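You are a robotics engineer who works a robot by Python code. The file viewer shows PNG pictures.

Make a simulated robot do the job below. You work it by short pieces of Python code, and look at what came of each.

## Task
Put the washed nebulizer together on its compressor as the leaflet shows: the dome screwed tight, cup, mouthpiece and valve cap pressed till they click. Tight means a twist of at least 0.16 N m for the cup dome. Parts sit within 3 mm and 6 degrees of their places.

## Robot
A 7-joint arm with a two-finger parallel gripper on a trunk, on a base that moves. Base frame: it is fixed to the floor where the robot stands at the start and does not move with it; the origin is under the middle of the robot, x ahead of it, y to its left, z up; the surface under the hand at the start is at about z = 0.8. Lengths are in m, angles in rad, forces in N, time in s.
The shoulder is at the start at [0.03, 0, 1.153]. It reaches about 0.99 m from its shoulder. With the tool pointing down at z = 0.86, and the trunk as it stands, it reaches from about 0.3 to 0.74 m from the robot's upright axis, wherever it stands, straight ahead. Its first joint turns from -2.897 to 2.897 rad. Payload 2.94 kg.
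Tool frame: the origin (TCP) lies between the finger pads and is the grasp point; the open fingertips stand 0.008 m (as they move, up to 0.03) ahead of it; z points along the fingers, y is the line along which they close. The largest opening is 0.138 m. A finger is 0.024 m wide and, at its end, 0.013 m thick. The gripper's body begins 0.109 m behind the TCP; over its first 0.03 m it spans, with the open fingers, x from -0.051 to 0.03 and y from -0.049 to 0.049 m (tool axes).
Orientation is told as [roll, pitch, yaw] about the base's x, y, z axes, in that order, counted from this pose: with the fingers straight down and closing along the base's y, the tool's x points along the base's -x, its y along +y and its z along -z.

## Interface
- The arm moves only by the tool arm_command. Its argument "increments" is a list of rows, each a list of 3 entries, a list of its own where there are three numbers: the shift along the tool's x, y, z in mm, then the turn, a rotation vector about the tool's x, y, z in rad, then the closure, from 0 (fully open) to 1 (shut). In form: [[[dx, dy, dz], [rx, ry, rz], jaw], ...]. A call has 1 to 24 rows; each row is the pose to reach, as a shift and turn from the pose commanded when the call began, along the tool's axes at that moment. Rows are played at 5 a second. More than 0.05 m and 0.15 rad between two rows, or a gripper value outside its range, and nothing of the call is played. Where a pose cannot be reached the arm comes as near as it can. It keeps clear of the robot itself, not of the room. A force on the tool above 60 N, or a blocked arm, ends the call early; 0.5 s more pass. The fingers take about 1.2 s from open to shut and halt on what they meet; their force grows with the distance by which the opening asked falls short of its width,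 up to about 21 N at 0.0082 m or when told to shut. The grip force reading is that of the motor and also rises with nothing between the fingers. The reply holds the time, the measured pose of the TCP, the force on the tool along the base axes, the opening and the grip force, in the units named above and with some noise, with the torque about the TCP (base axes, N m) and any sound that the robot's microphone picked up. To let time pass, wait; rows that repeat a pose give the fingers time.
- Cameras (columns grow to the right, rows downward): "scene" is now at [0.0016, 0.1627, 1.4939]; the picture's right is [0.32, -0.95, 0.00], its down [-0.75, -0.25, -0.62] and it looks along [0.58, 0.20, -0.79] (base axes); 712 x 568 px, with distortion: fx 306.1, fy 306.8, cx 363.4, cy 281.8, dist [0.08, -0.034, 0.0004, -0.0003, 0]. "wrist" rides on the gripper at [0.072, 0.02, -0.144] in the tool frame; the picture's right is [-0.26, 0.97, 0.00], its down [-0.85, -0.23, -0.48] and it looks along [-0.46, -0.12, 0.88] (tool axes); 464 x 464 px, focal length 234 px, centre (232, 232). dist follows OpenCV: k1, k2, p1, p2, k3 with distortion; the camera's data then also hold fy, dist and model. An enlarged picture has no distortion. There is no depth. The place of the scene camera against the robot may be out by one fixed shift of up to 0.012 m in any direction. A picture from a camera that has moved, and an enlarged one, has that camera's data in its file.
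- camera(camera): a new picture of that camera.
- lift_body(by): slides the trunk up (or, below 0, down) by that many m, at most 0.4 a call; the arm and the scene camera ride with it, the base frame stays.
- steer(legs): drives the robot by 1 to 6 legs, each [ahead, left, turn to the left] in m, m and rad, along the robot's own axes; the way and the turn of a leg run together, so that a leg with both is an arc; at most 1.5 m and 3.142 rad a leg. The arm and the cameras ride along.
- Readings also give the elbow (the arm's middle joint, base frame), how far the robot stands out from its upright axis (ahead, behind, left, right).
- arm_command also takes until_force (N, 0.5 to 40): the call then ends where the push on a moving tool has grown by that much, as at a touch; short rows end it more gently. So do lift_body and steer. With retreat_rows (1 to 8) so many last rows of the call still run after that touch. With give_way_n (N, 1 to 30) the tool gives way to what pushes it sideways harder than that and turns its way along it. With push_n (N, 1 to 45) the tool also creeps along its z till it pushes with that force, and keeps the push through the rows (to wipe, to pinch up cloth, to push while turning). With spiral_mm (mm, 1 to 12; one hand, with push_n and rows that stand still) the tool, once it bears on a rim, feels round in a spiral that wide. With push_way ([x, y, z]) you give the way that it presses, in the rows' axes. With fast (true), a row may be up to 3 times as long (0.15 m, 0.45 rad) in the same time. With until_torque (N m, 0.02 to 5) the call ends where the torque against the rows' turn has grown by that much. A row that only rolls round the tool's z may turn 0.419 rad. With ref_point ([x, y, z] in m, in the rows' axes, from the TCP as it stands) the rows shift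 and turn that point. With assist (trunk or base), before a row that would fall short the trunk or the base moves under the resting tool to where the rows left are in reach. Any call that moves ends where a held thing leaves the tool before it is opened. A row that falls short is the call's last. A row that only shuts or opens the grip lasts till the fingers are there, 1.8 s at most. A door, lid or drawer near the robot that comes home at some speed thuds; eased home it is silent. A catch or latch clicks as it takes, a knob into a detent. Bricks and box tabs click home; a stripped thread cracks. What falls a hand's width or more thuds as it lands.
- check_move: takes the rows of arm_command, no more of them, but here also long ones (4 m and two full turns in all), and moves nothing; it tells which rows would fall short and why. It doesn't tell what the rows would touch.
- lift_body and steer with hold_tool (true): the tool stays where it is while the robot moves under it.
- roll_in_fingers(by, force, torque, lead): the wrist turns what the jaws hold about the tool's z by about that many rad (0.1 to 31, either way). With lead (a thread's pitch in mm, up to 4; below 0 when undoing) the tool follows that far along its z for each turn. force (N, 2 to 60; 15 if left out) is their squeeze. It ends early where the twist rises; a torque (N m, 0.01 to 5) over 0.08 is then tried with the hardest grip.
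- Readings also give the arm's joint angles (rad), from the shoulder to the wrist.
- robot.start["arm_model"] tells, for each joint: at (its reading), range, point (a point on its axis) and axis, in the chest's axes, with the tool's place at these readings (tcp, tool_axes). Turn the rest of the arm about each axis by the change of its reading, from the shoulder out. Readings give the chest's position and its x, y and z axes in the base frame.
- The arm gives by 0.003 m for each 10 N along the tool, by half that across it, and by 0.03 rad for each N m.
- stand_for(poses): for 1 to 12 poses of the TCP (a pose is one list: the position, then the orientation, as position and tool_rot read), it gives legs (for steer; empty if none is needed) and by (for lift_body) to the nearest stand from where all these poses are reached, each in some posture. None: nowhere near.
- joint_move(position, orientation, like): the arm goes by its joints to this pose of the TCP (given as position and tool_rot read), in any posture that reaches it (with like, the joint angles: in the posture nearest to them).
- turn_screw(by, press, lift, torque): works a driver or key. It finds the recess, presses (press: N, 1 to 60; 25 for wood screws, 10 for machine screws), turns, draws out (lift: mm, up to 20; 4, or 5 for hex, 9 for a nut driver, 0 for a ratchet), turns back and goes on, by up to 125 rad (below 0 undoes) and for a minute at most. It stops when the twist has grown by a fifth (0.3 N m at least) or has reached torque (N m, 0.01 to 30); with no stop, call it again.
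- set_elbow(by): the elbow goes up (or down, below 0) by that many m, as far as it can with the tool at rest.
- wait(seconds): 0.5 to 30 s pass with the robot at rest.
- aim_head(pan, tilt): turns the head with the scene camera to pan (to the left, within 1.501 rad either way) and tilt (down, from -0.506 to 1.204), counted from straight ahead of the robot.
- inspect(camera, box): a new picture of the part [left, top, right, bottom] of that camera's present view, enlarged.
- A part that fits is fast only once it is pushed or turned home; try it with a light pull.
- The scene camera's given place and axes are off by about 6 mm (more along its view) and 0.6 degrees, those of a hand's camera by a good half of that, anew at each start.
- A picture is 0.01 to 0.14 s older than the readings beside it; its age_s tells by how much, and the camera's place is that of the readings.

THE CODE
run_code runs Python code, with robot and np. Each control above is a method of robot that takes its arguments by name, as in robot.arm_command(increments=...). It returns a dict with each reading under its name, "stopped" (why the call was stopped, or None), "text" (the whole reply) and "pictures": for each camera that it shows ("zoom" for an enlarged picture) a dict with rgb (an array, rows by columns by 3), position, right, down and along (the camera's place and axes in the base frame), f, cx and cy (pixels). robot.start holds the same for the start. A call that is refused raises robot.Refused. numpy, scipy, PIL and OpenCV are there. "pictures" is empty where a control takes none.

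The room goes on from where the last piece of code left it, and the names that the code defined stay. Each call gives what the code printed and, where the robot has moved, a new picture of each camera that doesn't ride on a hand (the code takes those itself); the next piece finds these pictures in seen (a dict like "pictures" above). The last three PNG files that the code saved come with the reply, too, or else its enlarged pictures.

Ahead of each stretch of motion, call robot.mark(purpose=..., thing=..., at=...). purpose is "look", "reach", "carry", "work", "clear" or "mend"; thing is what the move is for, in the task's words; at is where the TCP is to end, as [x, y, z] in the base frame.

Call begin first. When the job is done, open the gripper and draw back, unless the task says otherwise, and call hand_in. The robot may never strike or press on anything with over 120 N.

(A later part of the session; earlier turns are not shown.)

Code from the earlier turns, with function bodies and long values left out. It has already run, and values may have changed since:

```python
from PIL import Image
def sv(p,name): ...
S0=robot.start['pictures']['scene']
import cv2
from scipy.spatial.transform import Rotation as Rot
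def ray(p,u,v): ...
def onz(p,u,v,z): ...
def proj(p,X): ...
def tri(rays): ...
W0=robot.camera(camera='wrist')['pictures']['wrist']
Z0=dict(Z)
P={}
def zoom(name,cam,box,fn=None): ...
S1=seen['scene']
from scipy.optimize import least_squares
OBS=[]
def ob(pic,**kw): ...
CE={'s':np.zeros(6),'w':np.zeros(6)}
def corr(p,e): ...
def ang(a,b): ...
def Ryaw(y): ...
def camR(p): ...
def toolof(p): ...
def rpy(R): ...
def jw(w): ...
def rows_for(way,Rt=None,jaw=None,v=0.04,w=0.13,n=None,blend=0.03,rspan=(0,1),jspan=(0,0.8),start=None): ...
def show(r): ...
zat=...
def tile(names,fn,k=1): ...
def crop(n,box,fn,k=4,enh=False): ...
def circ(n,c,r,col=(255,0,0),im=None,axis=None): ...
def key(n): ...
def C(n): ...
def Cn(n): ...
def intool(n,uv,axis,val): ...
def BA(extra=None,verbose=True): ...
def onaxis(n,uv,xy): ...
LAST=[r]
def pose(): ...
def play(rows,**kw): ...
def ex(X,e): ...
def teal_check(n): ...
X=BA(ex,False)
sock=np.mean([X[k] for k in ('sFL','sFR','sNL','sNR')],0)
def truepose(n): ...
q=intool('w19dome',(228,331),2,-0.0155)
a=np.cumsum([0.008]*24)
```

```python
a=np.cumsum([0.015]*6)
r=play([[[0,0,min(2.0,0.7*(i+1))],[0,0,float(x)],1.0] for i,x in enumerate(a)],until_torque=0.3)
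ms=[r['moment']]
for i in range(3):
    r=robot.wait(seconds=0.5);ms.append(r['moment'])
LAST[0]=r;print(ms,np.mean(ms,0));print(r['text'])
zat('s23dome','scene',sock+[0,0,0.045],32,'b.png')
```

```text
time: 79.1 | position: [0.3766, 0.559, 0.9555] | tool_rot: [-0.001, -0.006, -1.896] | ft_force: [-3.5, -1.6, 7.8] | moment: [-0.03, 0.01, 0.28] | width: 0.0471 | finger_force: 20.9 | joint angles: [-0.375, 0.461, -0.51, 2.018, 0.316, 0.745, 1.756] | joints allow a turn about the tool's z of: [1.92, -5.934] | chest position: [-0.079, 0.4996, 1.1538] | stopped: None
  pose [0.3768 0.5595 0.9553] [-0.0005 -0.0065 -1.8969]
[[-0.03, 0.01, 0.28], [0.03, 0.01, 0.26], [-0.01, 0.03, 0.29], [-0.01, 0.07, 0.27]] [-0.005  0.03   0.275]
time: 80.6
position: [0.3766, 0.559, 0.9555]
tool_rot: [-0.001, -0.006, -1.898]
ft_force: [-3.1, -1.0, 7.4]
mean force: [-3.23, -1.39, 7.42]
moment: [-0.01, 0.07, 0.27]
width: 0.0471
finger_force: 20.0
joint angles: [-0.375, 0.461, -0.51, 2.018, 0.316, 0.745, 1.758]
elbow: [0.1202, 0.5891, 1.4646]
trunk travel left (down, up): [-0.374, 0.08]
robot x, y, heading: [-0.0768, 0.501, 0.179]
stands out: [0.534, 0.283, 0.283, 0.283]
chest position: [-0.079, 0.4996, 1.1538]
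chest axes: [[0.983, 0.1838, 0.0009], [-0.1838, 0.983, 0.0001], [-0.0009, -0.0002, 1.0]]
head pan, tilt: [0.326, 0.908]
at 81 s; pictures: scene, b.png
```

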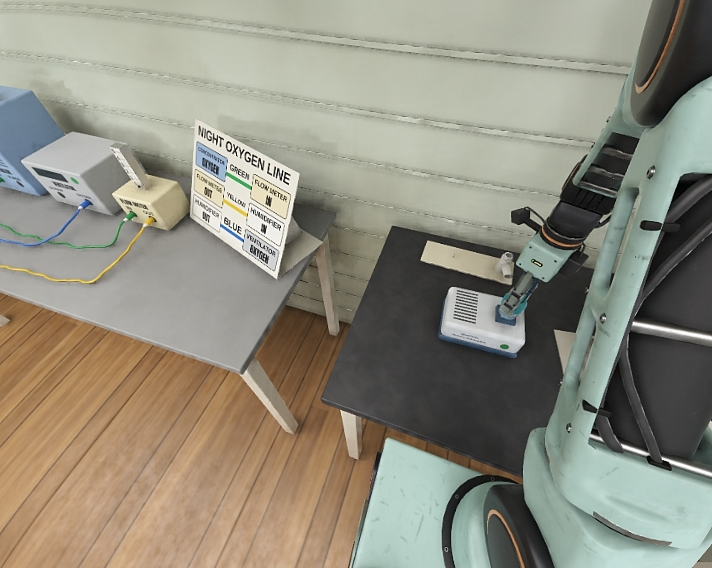

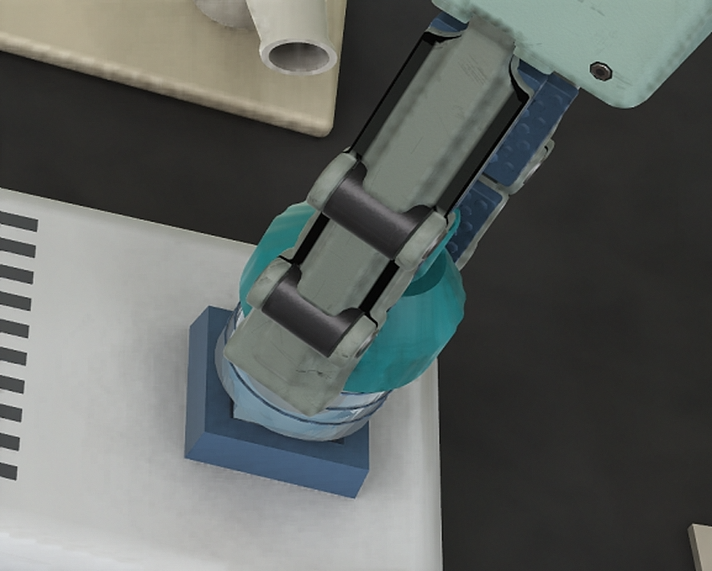

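```python
s0=corr(S0,CE['s']);s1=corr(S1,CE['s']);w0=corr(W0,CE['w'])
TL=tri([ray(s0,312,224),ray(s1,633,277)])[0];BL=onz(s0,319,347,0.803);BR=onz(s0,494,348,0.803);print('leaflet',TL,BL,BR,TL+BR-BL)
mp=X['mpT'].copy();d=X['mpT']-X['spout'];yawM=np.arctan2(d[1],d[0]);print(mp,yawM)
p,R=pose()
robot.mark(purpose='clear',thing='cup dome',at=p.tolist())
r=play([[[0,0,-2],[0,0,0],jw(0.062)]])
p,R=pose()
rows=rows_for([[p[0],p[1],1.035],[mp[0]-0.005,mp[1],1.0],[mp[0],mp[1],0.918]],Ryaw(yawM),jw(0.05),rspan=(0.08,0.85),jspan=(0.4,0.8),v=0.038,w=0.145,blend=0.04)
chk=robot.check_move(increments=rows);print(len(rows),chk['text'])
if 'every row' in chk['text'] and TL[1]<0.49:
    robot.mark(purpose='reach',thing='mouthpiece',at=[mp[0],mp[1],0.86])
    r=play(rows)
    zat('w24mp','wrist',(X['mpT']+X['spout'])/2,55);tile(['w24mp'],'a.png',2)
    zat('s24cup','scene',sock+[0,0,0.045],32,'b.png')
# rectify the leaflet's view from above
zz=Z0['a']
```

```text
leaflet [0.4196 0.4214 1.0645] [0.2783 0.3752 0.803 ] [ 0.4145 -0.0271  0.803 ] [0.5558 0.0191 1.0645]
[0.5835 0.598  0.8718] 0.3258885273833785
time: 81.3 | position: [0.3779, 0.5603, 0.9534] | tool_rot: [-0.002, -0.007, -1.908] | ft_force: [0.0, -0.3, 0.3] | moment: [0.0, -0.03, -0.01] | width: 0.062 | finger_force: 0.0 | joint angles: [-0.377, 0.461, -0.513, 2.018, 0.318, 0.744, 1.765] | joints allow a turn about the tool's z of: [1.92, -5.934] | chest position: [-0.0771, 0.4998, 1.1542] | stopped: None
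  pose [0.3782 0.56   0.9529] [-0.0007 -0.0063 -1.9076]
23 every row is in reach
time: 86.3 | position: [0.5834, 0.5975, 0.9194] | tool_rot: [0.001, -0.001, 0.323] | ft_force: [0.2, -0.7, 0.2] | moment: [-0.01, 0.02, 0.01] | width: 0.0496 | finger_force: 0.0 | joint angles: [0.024, 0.962, -0.033, 1.115, 0.033, 1.065, -0.195] | joints allow a turn about the tool's z of: [3.665, -3.142] | chest position: [-0.0772, 0.4998, 1.1542] | stopped: None
  pose [0.5833 0.5971 0.9197] [ 0.0014 -0.0006  0.3223]
at 86 s; pictures: scene, a.png, b.png
```

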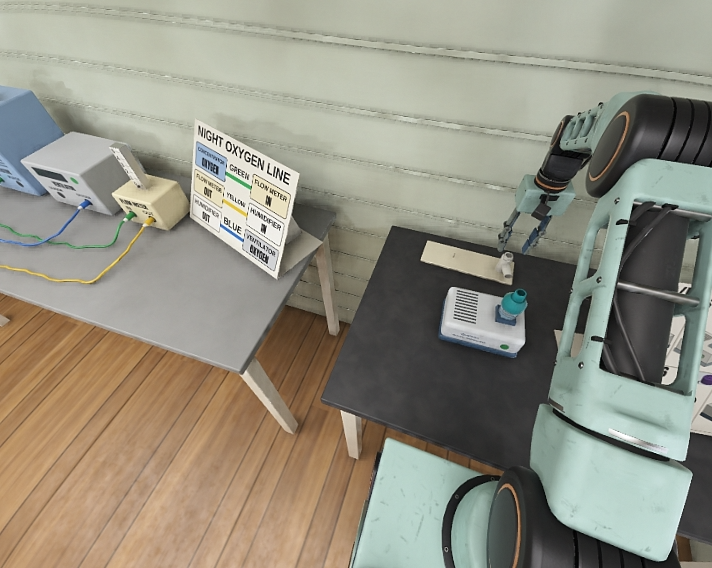

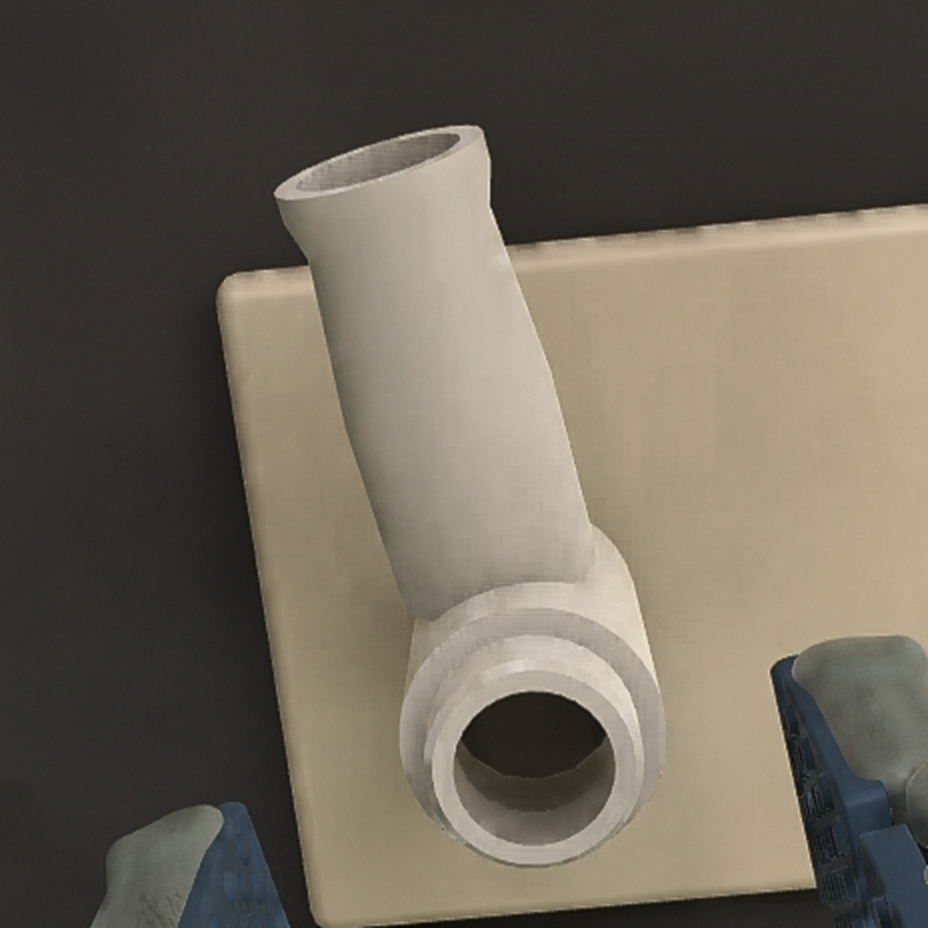

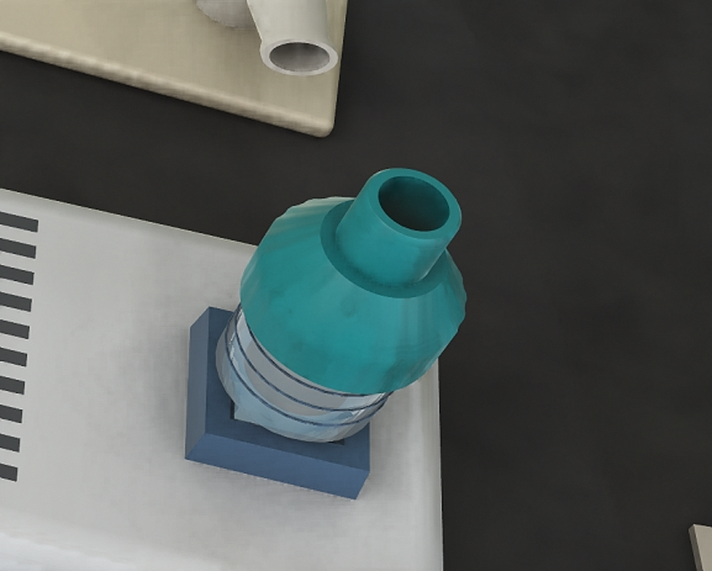

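```python
ob('w24mp',mpT=(267.5,383.5),spout=(190,81))
X=BA(ex,False);sock=np.mean([X[k] for k in ('sFL','sFR','sNL','sNR')],0)
pt,Rt=truepose('w24mp');qa=Rt.T@(X['mpT']-pt);qb=Rt.T@(X['spout']-pt);print(qa,qb,np.arctan2(qb[1]-qa[1],qb[0]-qa[0]))
d=X['mpT']-X['spout'];yawM=np.arctan2(d[1],d[0]);print(X['mpT'],yawM,'dome top',onaxis('s24cup',(413.5,203.5),sock))
print('yawS',ang(X['sNL'],X['sNR']),ang(X['sFL'],X['sFR']),ang(X['vNL'],X['vNR']),ang(X['vFL'],X['vNL'])+np.pi/2,ang(X['vFR'],X['vNR'])+np.pi/2)
if np.hypot(*qa[:2])<0.005:
    p,R=pose();g=p+R@qa;g[2]=p[2]-qa[2]-0.013;print(g)
    robot.mark(purpose='reach',thing='mouthpiece',at=g.tolist())
    rows=rows_for([[g[0],g[1],0.895],g],Ryaw(yawM),v=0.02)
    r=play(rows)
    zat('w25mp','wrist',(X['mpT']+X['spout'])/2,70)
    r=play([[[0,0,0],[0,0,0],1.0]])
    zat('w26mp','wrist',(X['mpT']+X['spout'])/2,70);tile(['w25mp','w26mp'],'a.png',2)
    zat('s26mp','scene',g-[0.01,0,0.01],28,'b.png')
```

```text
rms 0.5532216544180594 {'s': array([-0.0047,  0.0033, -0.0043, -0.004 ,  0.0009, -0.0015]), 'w': array([-0.0036, -0.0001,  0.0002, -0.0029,  0.0057,  0.0039])}
big ('w1sock', 'sNL', array([286., 144.])) [-4.0117  0.3989]
[-0.0009  0.0005  0.0481] [0.0573 0.0002 0.0687] -0.003961536112253391
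[0.5836 0.5979 0.8718] 0.3250528334090159 dome top [0.3773 0.5608 0.9716]
yawS 0.23401676313775002 0.2310721180678827 0.22928075251961025 0.2258972741622416 0.2270933722492825
[0.584  0.5979 0.8586]
time: 87.8 | position: [0.5837, 0.5979, 0.8582] | tool_rot: [0.001, 0.001, 0.323] | ft_force: [0.0, 0.0, 0.3] | moment: [-0.02, -0.04, 0.02] | width: 0.0496 | finger_force: 0.0 | joint angles: [0.024, 1.058, -0.03, 1.115, 0.033, 0.969, -0.195] | joints allow a turn about the tool's z of: [3.665, -3.142] | chest position: [-0.0771, 0.4998, 1.1542] | stopped: None
  pose [0.5836 0.5977 0.858 ] [0.0019 0.001  0.322 ]
time: 88.6 | position: [0.5836, 0.5978, 0.8586] | tool_rot: [0.001, -0.001, 0.323] | ft_force: [-0.8, 1.1, 0.5] | mean force: [-0.22, -0.12, 0.12] | moment: [-0.01, -0.02, 0.04] | width: 0.0288 | finger_force: 21.0 | joint angles: [0.024, 1.058, -0.03, 1.117, 0.033, 0.967, -0.195] | joints allow a turn about the tool's z of: [3.665, -3.142] | chest position: [-0.0772, 0.4998, 1.1542] | stopped: None
  pose [0.5836 0.5976 0.8584] [ 0.0017 -0.0005  0.322 ]
at 89 s; pictures: scene, a.png, b.png
```

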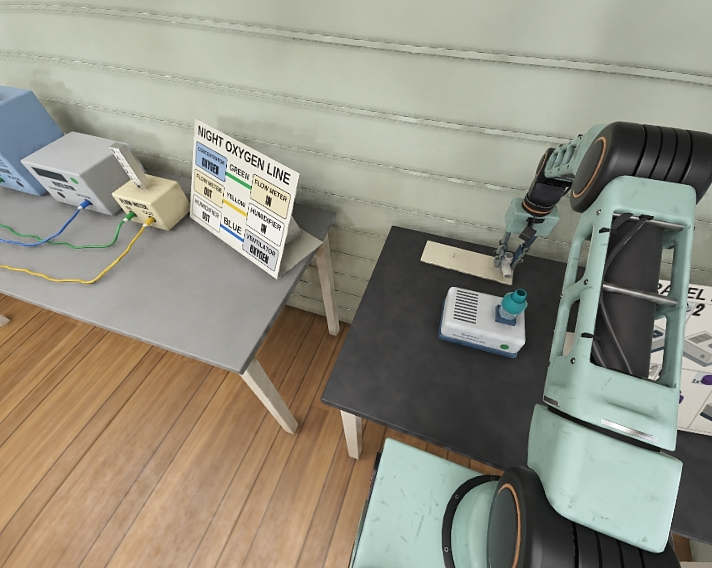

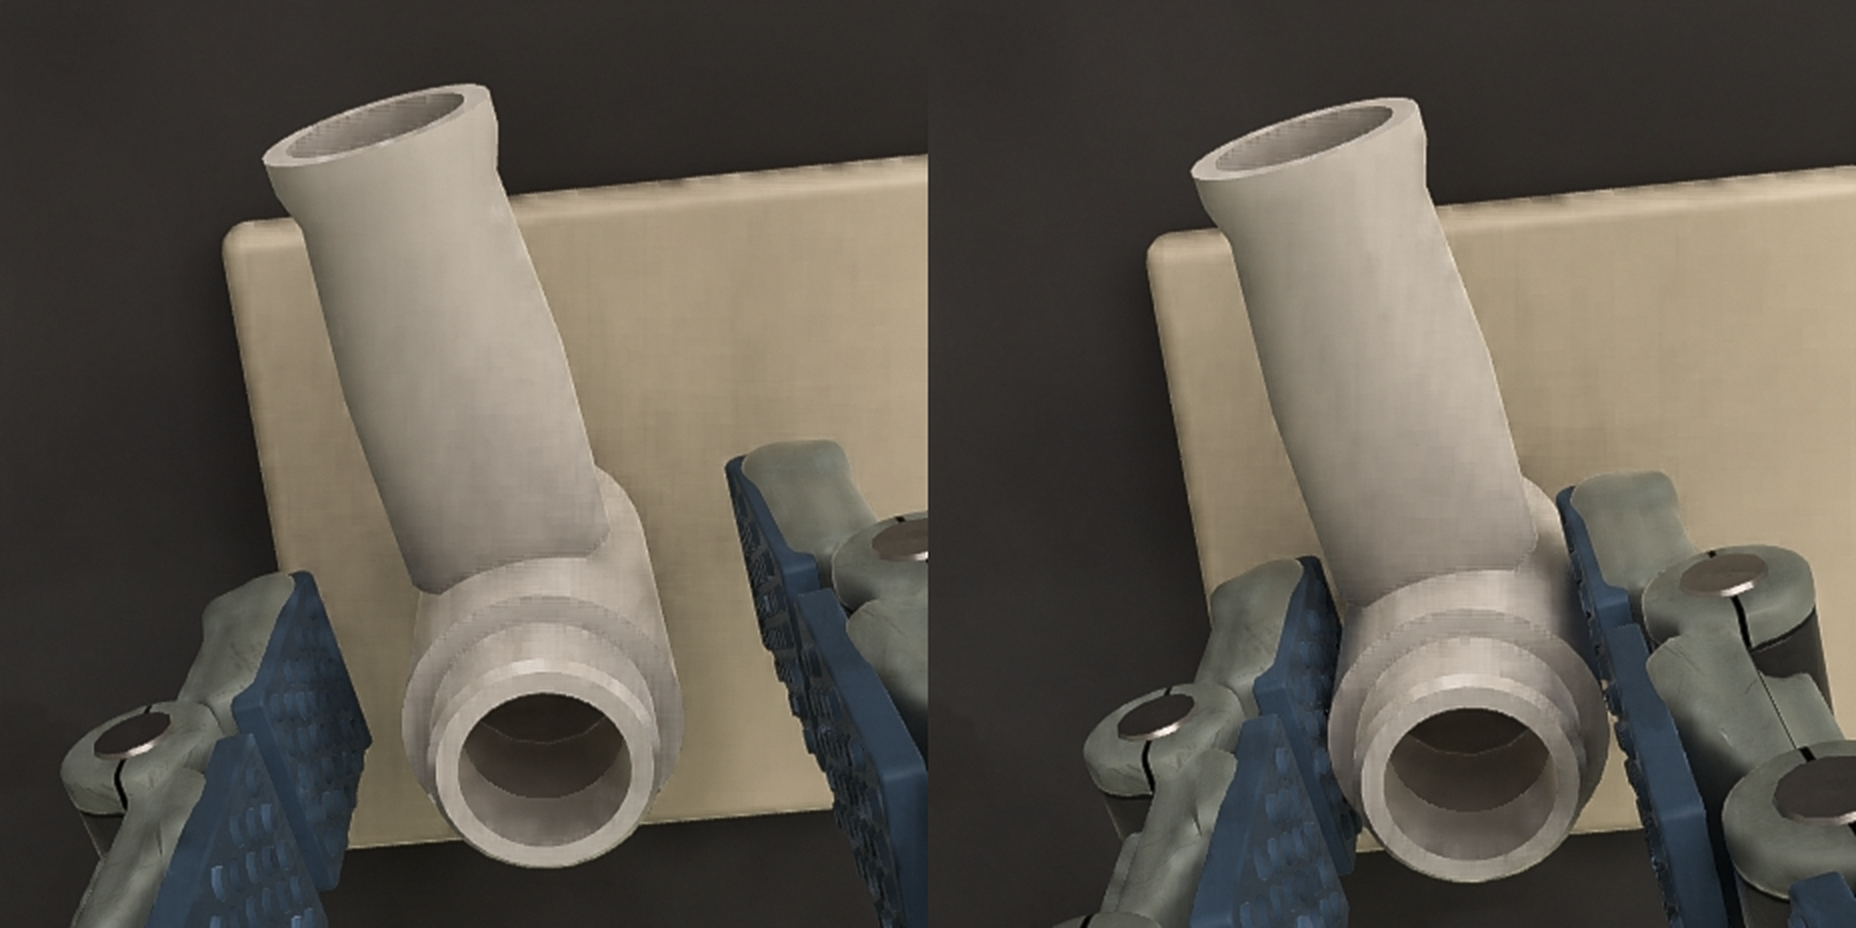

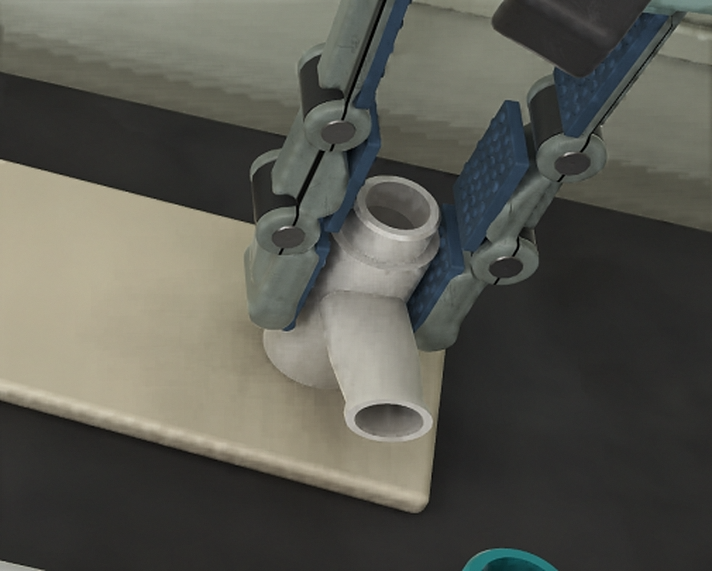

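```python
qa=intool('w26mp',(271.3,391),2,-0.0134);qb=intool('w26mp',(188,69.5),2,0.0072);print(qa,qb,np.arctan2(qb[1]-qa[1],qb[0]-qa[0]))
yawS=0.229
p,R=pose()
robot.mark(purpose='carry',thing='mouthpiece',at=[sock[0],sock[1],1.003])
rows=rows_for([[p[0],p[1],1.0],[sock[0]+0.006,sock[1]+0.002,1.062],[sock[0],sock[1],1.035]],Ryaw(yawS),v=0.035,blend=0.05,rspan=(0.2,0.9))
r=play(rows)
zat('w27mp','wrist',sock+[-0.012,0,0.125],70);zat('w27vent','wrist',(X['vNL']+X['vFR'])/2,55);tile(['w27mp','w27vent'],'a.png',2)
zat('s27mp','scene',sock+[-0.01,0,0.095],42,'b.png')
```

```text
[-0.0007  0.0002 -0.0134] [0.0575 0.0001 0.0072] -0.0009341973362835189
time: 91.6 | position: [0.377, 0.5613, 1.0355] | tool_rot: [-0.004, 0.004, 0.236] | ft_force: [0.0, -0.1, -1.0] | moment: [0.01, -0.05, -0.01] | width: 0.0288 | finger_force: 20.5 | joint angles: [-0.002, 0.271, -0.059, 1.946, 0.014, 0.929, -0.115] | joints allow a turn about the tool's z of: [4.014, -3.84] | chest position: [-0.0772, 0.4998, 1.1542] | stopped: None
  pose [0.3764 0.5617 1.0357] [-0.0032  0.0044  0.2354]
at 92 s; pictures: scene, a.png, b.png
```

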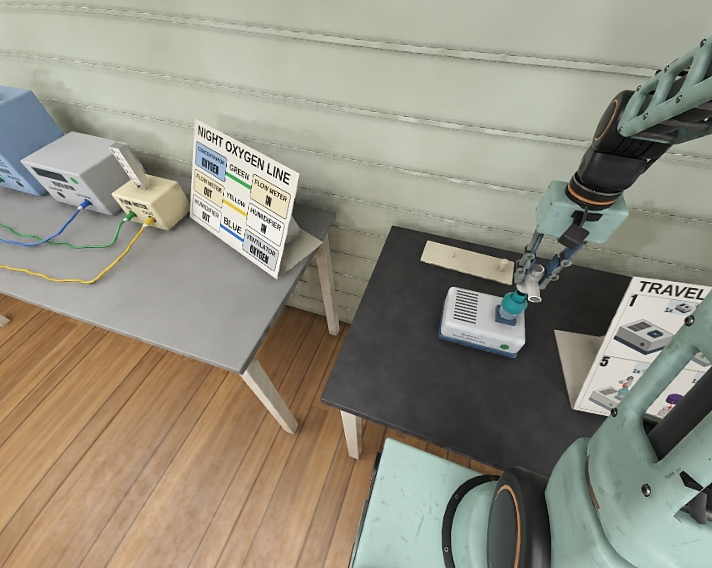

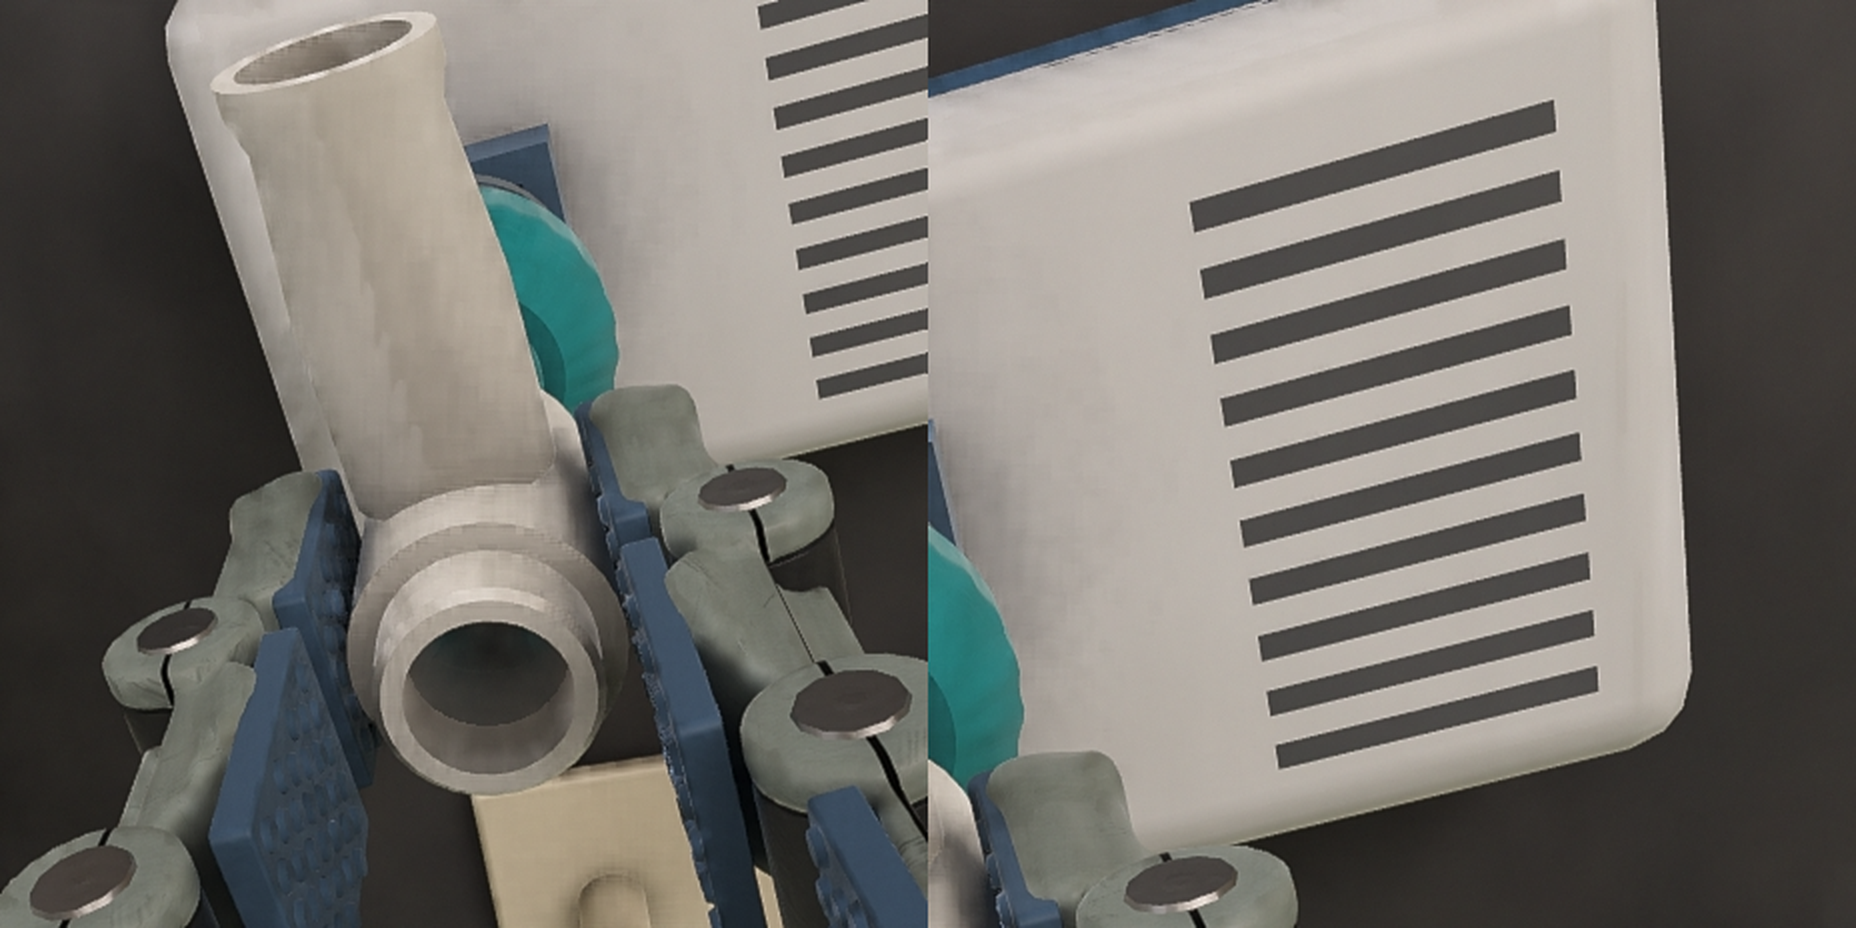

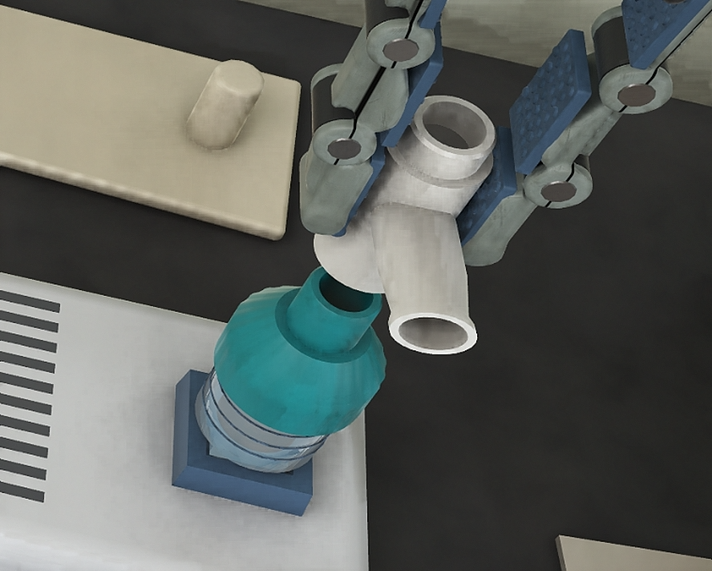

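```python
ob('w27vent',vNL=(313,49.8),vNR=(130.5,101),vFL=(335.3,345.3),vFR=(175.5,385))
ob('w27mp',sNL=(274,70.8),m27=(245,348.5),sp27=(162,26.5))
ob('s27mp',m27=(455,125),sp27=(433,333),sFL=(191,370),vNR=(44,502),vFR=(60,304))
X=BA(ex,False);sock=np.mean([X[k] for k in ('sFL','sFR','sNL','sNR')],0)
pt,Rt=truepose('w27mp');print(pt,rpy(Rt),X['m27'],X['sp27'],Rt.T@(X['m27']-pt),sock)
axis_now=pt+Rt@[-0.0007,0.0001,0];dlt=(sock-axis_now)[:2];print('shift',dlt)
if np.linalg.norm(dlt)<0.003:
    p,R=pose();t4=p[:2]+dlt
    Rg=Rot.from_matrix([R,Ryaw(yawS)]).mean([0.3,0.7]).as_matrix()
    rows=rows_for([[*t4,1.028],[*t4,0.998]],Rg,v=0.004,rspan=(0,0.25),blend=0.003)
    r=play(rows,until_force=9)
    zat('w28mp','wrist',sock+[-0.012,0,0.1],70,'a.png')
    zat('s28mp','scene',sock+[-0.01,0,0.08],36,'b.png')
```

```text
rms 0.5441057915423909 {'s': array([-0.0047,  0.0036, -0.0044, -0.0036,  0.0008, -0.0014]), 'w': array([-0.0035, -0.0001,  0.0002, -0.0031,  0.005 ,  0.0036])}
big ('w1sock', 'sNL', array([286., 144.])) [-3.9867  0.3872]
big ('s9noz', 'n9T', array([463., 146.])) [-0.6481 -2.7201]
[0.3762 0.5614 1.0353] [-0.0035  0.0051  0.235 ] [0.3759 0.5618 1.0509] [0.3201 0.5483 1.0298] [ 0.0003  0.0005 -0.0156] [0.3772 0.5606 0.8914]
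shift [ 0.0003 -0.001 ]
time: 93.7 | position: [0.378, 0.5593, 1.0186] | tool_rot: [-0.002, -0.005, 0.227] | ft_force: [-0.6, -0.6, 0.3] | moment: [-0.03, 0.01, 0.0] | width: 0.0288 | finger_force: 20.8 | joint angles: [0.005, 0.295, -0.061, 1.967, 0.021, 0.878, -0.119] | joints allow a turn about the tool's z of: [4.014, -3.84] | chest position: [-0.0772, 0.4998, 1.1541] | stopped in row 8: the force on the tool changed by as much as was asked; the commanded pose now lies on the row's line, as far along as the tool got | stopped: stopped in row 8: the force on the tool changed by as much as was asked; the commanded pose now lies on the row's line, as far along as the tool got
  pose [0.3779 0.5591 1.0193] [-0.002  -0.0031  0.2268]
at 94 s; pictures: scene, a.png, b.png
```

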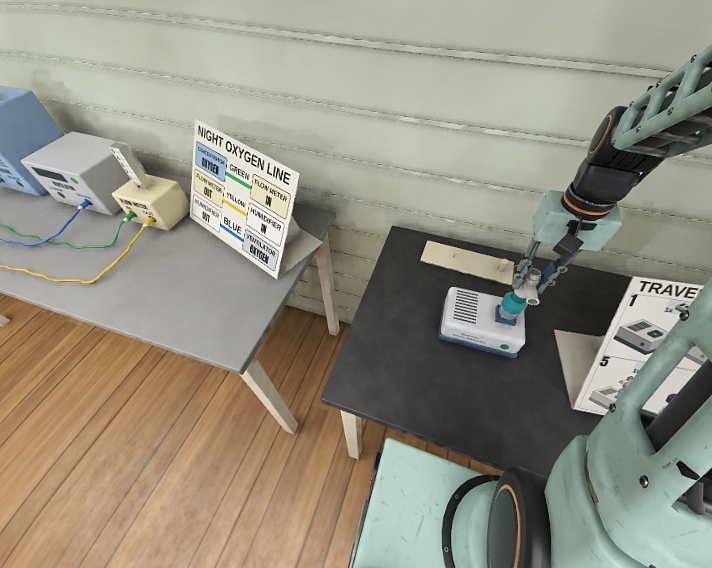

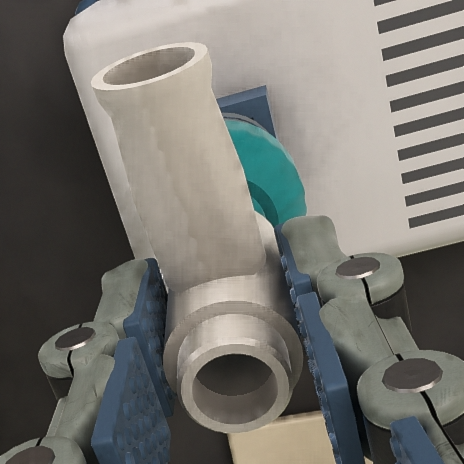

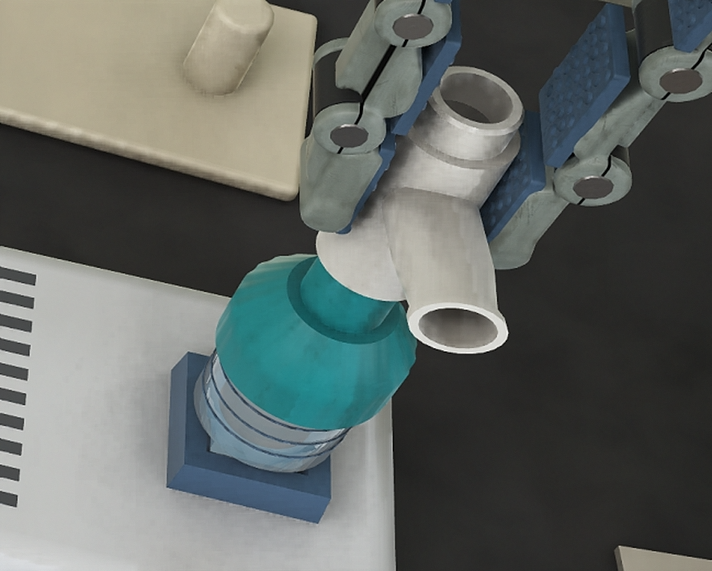

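```python
zat('w28vent','wrist',(X['vNL']+X['vFR'])/2,55)
def refine(n,k,win=6):
    u=proj(C(n),X[k]);g=cv2.cvtColor(P[n]['rgb'],cv2.COLOR_RGB2GRAY)
    c=cv2.cornerSubPix(cv2.GaussianBlur(g,(0,0),0.7),np.array([[u]],np.float32),(win,win),(-1,-1),(3,50,0.01))[0,0]
    return u,c+0.5
for k in ('vNL','vNR','vFL','vFR'):
    print(k,refine('w27vent',k),[o[2] for o in OBS if o[0]=='w27vent' and o[1]==k]);u,c=refine('w28vent',k);print('   ',u,c);ob('w28vent',**{k:c})
ob('w28mp',m28=(237,383.5),sp28=(149.5,66));ob('s28mp',m28=(477.5,99),sp28=(457,327.5),sFL=(188,352),vNR=(16.5,508),vFR=(36.5,274))
X=BA(ex,False);sock=np.mean([X[k] for k in ('sFL','sFR','sNL','sNR')],0)
pt,Rt=truepose('w28mp');print(pt,rpy(Rt),X['m28'],Rt.T@(X['m28']-pt),sock,'bottom',pt+Rt@[-0.0007,0.0001,0.0485])
print(intool('w28mp',(237,383.5),2,-0.0134),intool('w28mp',(149.5,66),2,0.0072))
n='s28mp';im=circ(n,[*sock[:2],0.9708],0.0148);im=circ(n,[*sock[:2],0.9550],0.0148,(255,255,0),im=im);im=circ(n,[*sock[:2],1.0328],0.008,im=im)
Image.fromarray(im[40:380,260:560]).resize((900,1020),Image.BICUBIC).save('b.png')
```

```text
vNL (array([312.7801,  49.778 ]), array([312.7416,  49.9985], dtype=float32)) [array([313. ,  49.8])]
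    [311.1435  41.4822] [309.7152  40.9415]
vNR (array([130.5642, 101.3468]), array([130.788 , 101.3177], dtype=float32)) [array([130.5, 101. ])]
    [117.932  98.058] [115.6748  97.647 ]
vFL (array([335.2925, 345.1689]), array([335.1892, 345.5369], dtype=float32)) [array([335.3, 345.3])]
    [332.8548 352.7132] [331.6385 353.5331]
vFR (array([175.5864, 384.7219]), array([175.807 , 384.6249], dtype=float32)) [array([175.5, 385. ])]
    [164.9395 395.4891] [163.0926 396.1967]
rms 0.5358014601051362 {'s': array([-0.0045,  0.0033, -0.0047, -0.0039,  0.0006, -0.0014]), 'w': array([-0.0035, -0.0001,  0.0001, -0.0033,  0.0049,  0.0035])}
big ('w1sock', 'sNL', array([286., 144.])) [-4.0218  0.414 ]
big ('s9noz', 'n9T', array([463., 146.])) [-0.6448 -2.659 ]
[0.3779 0.5595 1.0192] [-0.002  -0.0013  0.2266] [0.3791 0.5608 1.0364] [-0.0015  0.0009 -0.0172] [0.3772 0.5605 0.8916] bottom [0.3786 0.5597 0.9707]
[-0.0038  0.0005 -0.0134] [ 0.0547 -0.0005  0.0072]
at 94 s; pictures: b.png
```

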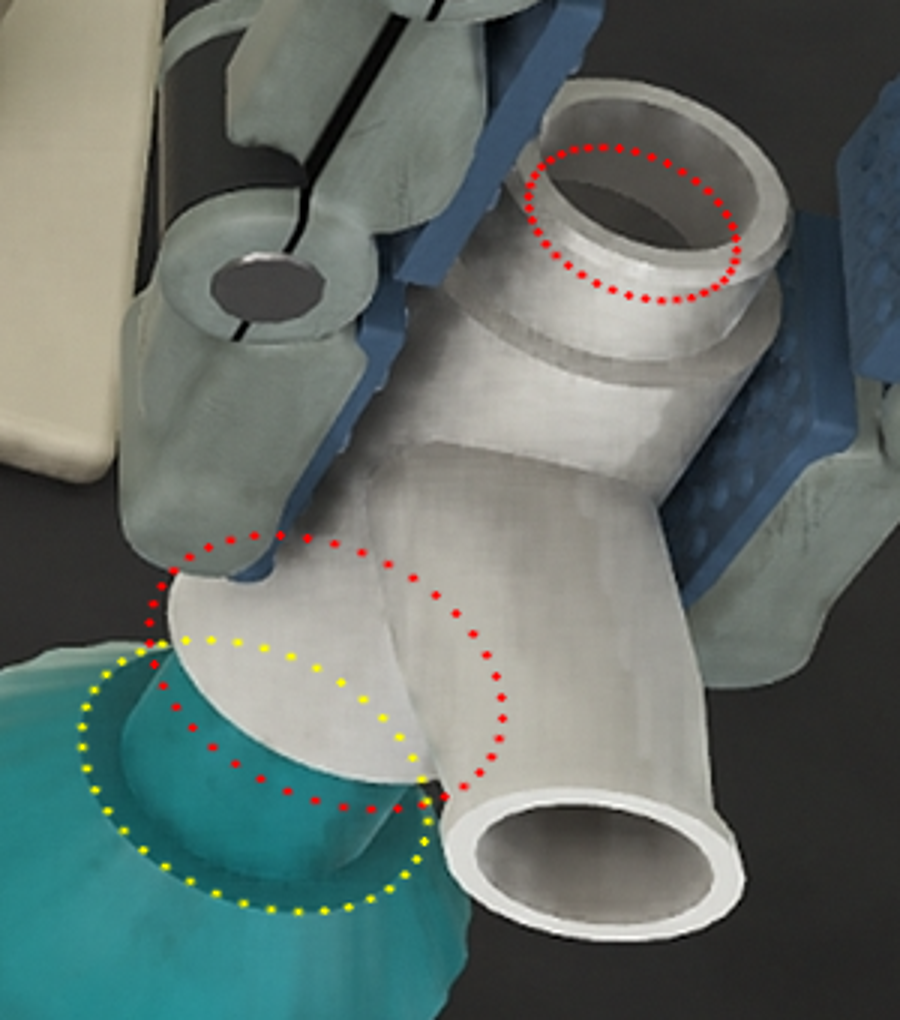

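```python
for a,b,n in (('mpT','spout','w24mp'),('m27','sp27','w27mp'),('m28','sp28','w28mp')):
    d=X[b]-X[a];print(X[a],X[b],np.linalg.norm(d),np.arctan2(d[2],np.hypot(d[0],d[1])),np.arctan2(-d[1],-d[0]))
def same(n,ref,k=2):
    a=P[n];b=P[ref];s=b['f']/a['f']*k
    M=np.array([[s,0,b['cx']*k-s*a['cx']],[0,s,b['cy']*k-s*a['cy']]]);return cv2.warpAffine(a['rgb'],M,(464*k,464*k),flags=cv2.INTER_CUBIC)
Image.fromarray(np.hstack([same('w27mp','w28mp'),same('w28mp','w28mp')])).save('a.png')
zat('s28b','scene',sock+[-0.01,0,0.1],24,'b.png')
print(P['w28mp']['age_s'])
zat('w28b','wrist',sock+[-0.012,0,0.1],70);tile(['w28b'],'c.png',2)
```

```text
[0.5836 0.5979 0.8721] [0.5285 0.5793 0.8514] 0.06171572753547176 -0.341048606843616 0.3252778141138067
[0.3757 0.5618 1.0513] [0.32   0.5482 1.0302] 0.0610946872854267 -0.35277881339676087 0.2386340065515793
[0.3791 0.5608 1.0364] [0.3237 0.5473 1.0186] 0.05969681491920404 -0.302326577759564 0.23823486054308043
0.091
at 94 s; pictures: a.png, b.png, c.png
```

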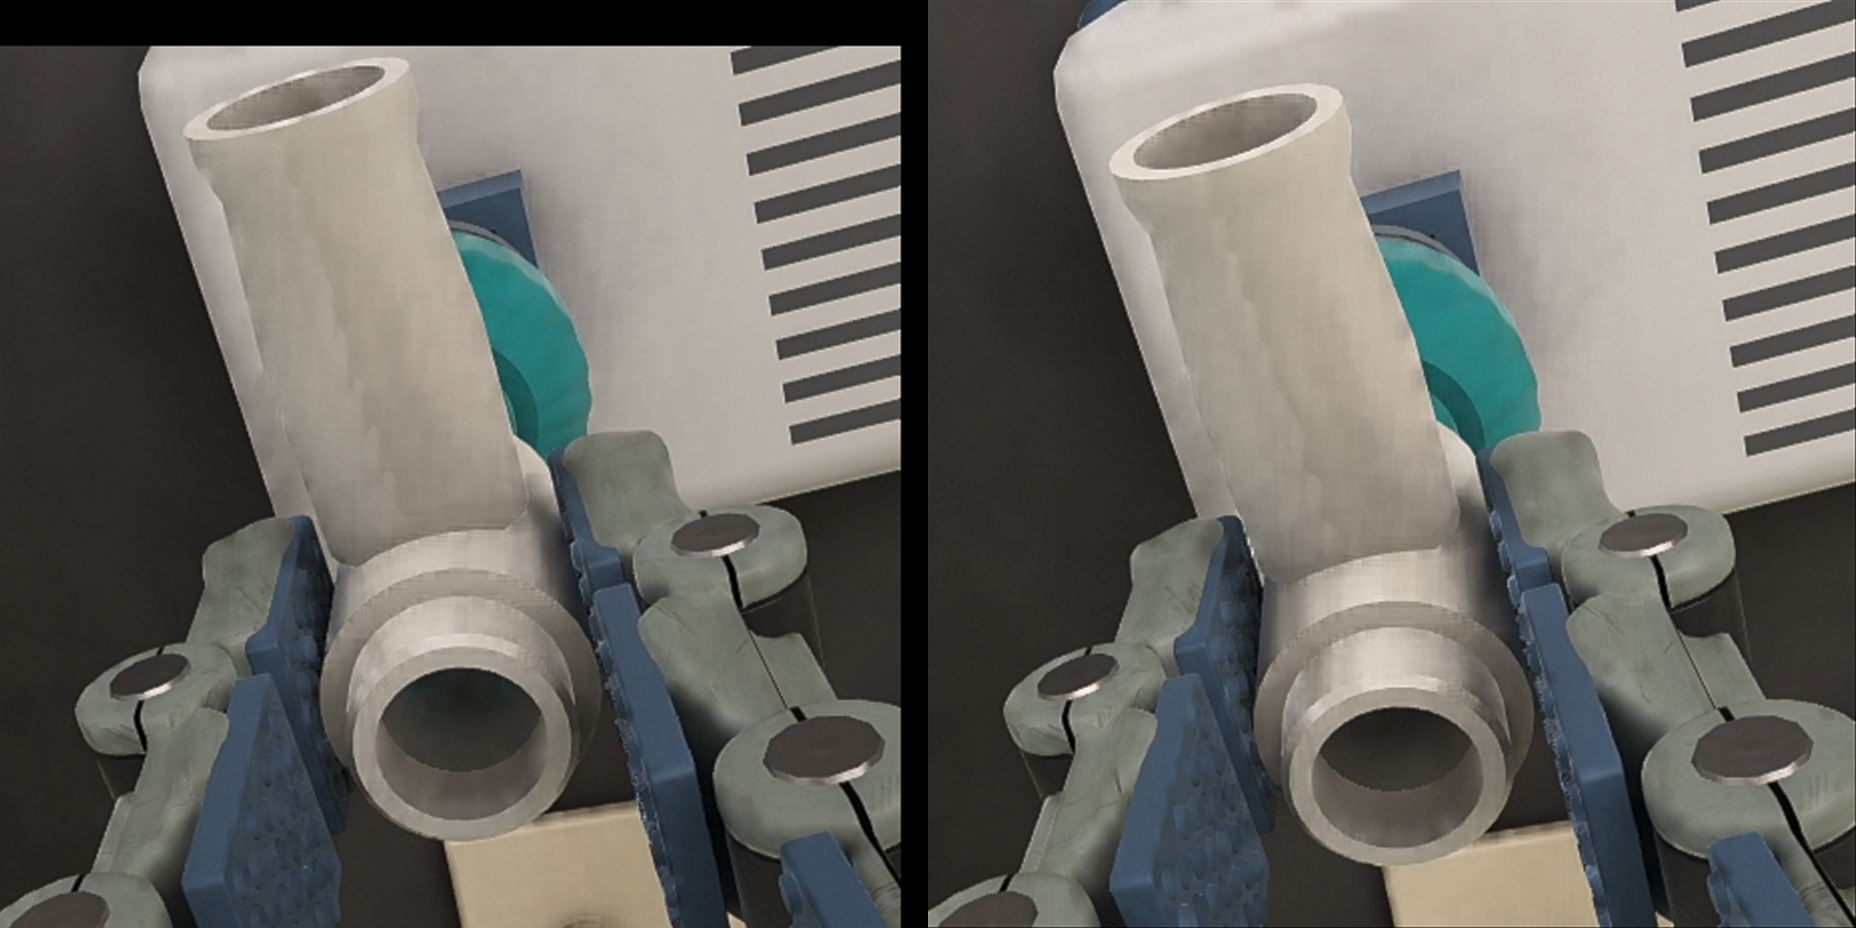

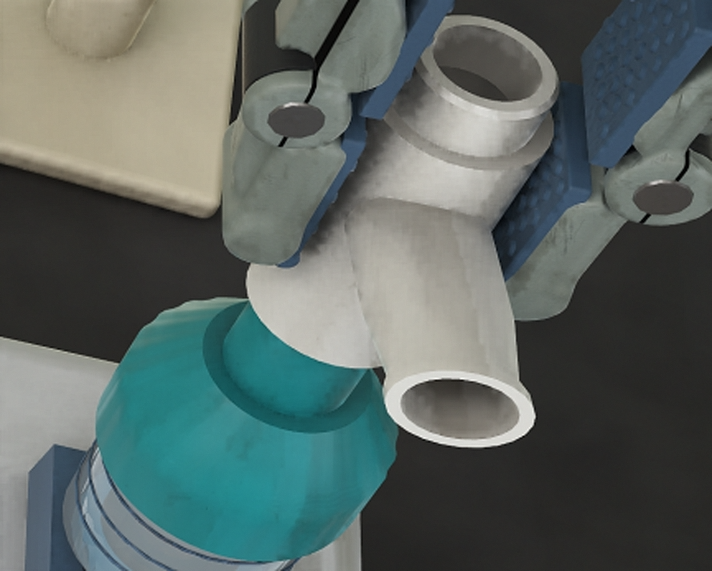

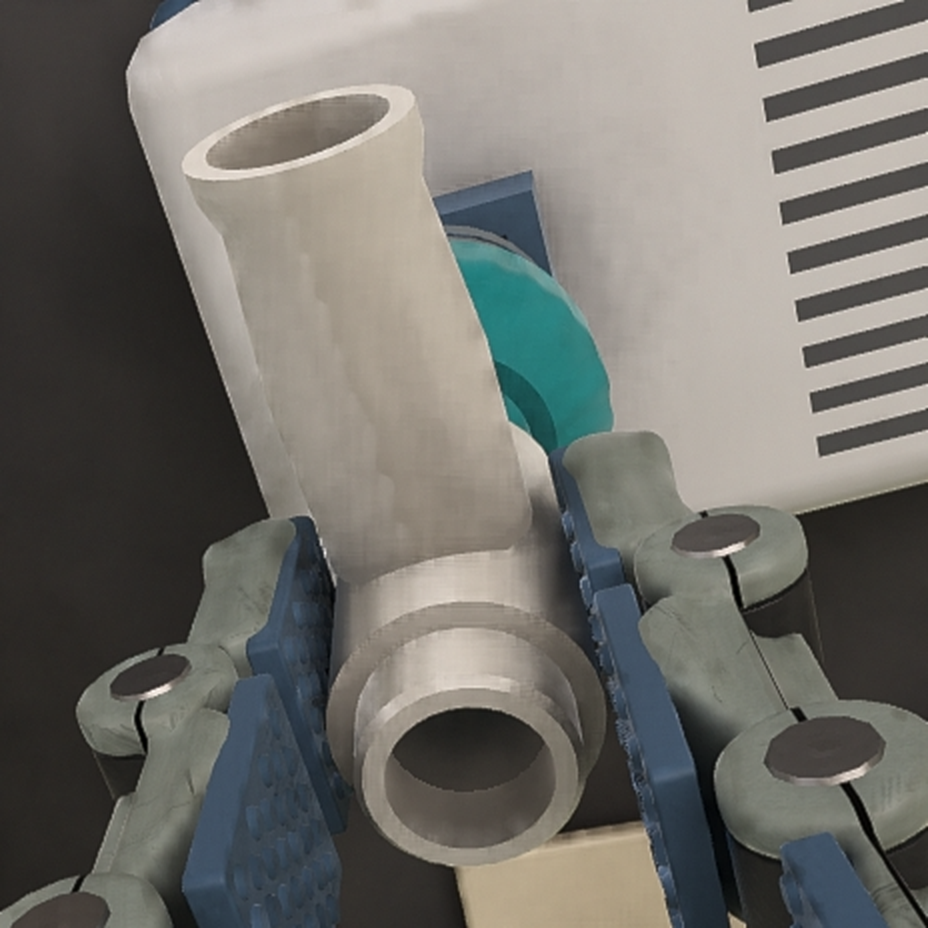

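```python
def cdist(q,c,Rm,r,uv):
    t=np.linspace(0,2*np.pi,1440);Xs=c+r*(np.outer(np.cos(t),Rm[:,0])+np.outer(np.sin(t),Rm[:,1]))
    d=Xs-q['position'];z=d@q['along'];U=np.c_[q['cx']+q['f']*(d@q['right'])/z,q['cy']+q['f']*(d@q['down'])/z]
    return np.array([-cv2.pointPolygonTest(U.astype(np.float32),(float(a),float(b)),True) for a,b in uv])
def drawc(im,q,c,Rm,r,col=(255,0,0)):
    for t in np.linspace(0,2*np.pi,40,endpoint=False):
        u=proj(q,c+r*(np.cos(t)*Rm[:,0]+np.sin(t)*Rm[:,1]));cv2.circle(im,(int(round(u[0]*16)),int(round(u[1]*16))),12,col,-1,cv2.LINE_AA,4)
SP=np.array([-0.0582,0,-0.0207])
def Rm_(x): return Rot.from_euler('z',x[5]).as_matrix()@Rot.from_euler('xy',x[3:5]).as_matrix()
qw=C('w28b');qs=C('s28b')
def rs(x):
    T=x[:3];Rm=Rm_(x)
    return np.r_[cdist(qw,T,Rm,x[6],np.array([(385,778),(555,778),(470,707),(470,849)])/2),proj(qw,T+Rm@SP)-[149.5,66],
      (proj(qs,T)-[488,64])/1.5,(proj(qs,T+Rm@SP)-[460,408.5])/1.5,
      cdist(qs,T-0.062*Rm[:,2],Rm,0.0148,[(246,283),(258,315),(290,346),(325,363),(360,369)])/1.5,
      cdist(qw,T-0.062*Rm[:,2],Rm,0.0148,np.array([(512,423),(530,434)])/2),x[3]/0.005]
s=least_squares(rs,[0.38,0.56,1.034,0,0.08,0.23,0.008],x_scale=[.001]*3+[.01]*3+[.001],diff_step=None,jac=lambda x:np.array([(rs(x+h)-rs(x-h))/(2*h.sum()) for h in np.diag([1e-4]*3+[2e-3]*3+[1e-4])]).T)
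print(s.x,s.fun);T=s.x[:3];Rm=Rm_(s.x);B=T-0.062*Rm[:,2];print('bottom',B,B[:2]-sock[:2],'in tool',Rt.T@(B-pt),Rt.T@(T-pt))
for n,fn in (('w28b','a.png'),('s28b','b.png')):
    im=P[n]['rgb'].copy();q=C(n);drawc(im,q,T,Rm,s.x[6]);drawc(im,q,T-0.009*Rm[:,2],Rm,0.0148);drawc(im,q,B,Rm,0.0148);drawc(im,q,np.r_[sock[:2],0.9716],np.eye(3),0.0105,(255,255,0))
    Image.fromarray(im).resize((im.shape[1]*2,im.shape[0]*2),Image.BICUBIC).save(fn)
```

```text
[ 0.3819  0.5605  1.0344 -0.002   0.0616  0.2273  0.0083] [-0.2098 -0.4089  0.7722 -0.0692 -0.5651  1.0174  0.6389 -1.9371 -1.5296
  2.375   1.0149  0.2479  0.0839 -0.041  -0.6472 -1.6205 -0.5014 -0.4046]
bottom [0.3782 0.5595 0.9726] [ 0.001  -0.0011] in tool [-0.0002 -0.      0.0466] [-0.0041  0.     -0.0152]
at 94 s; pictures: a.png, b.png
```

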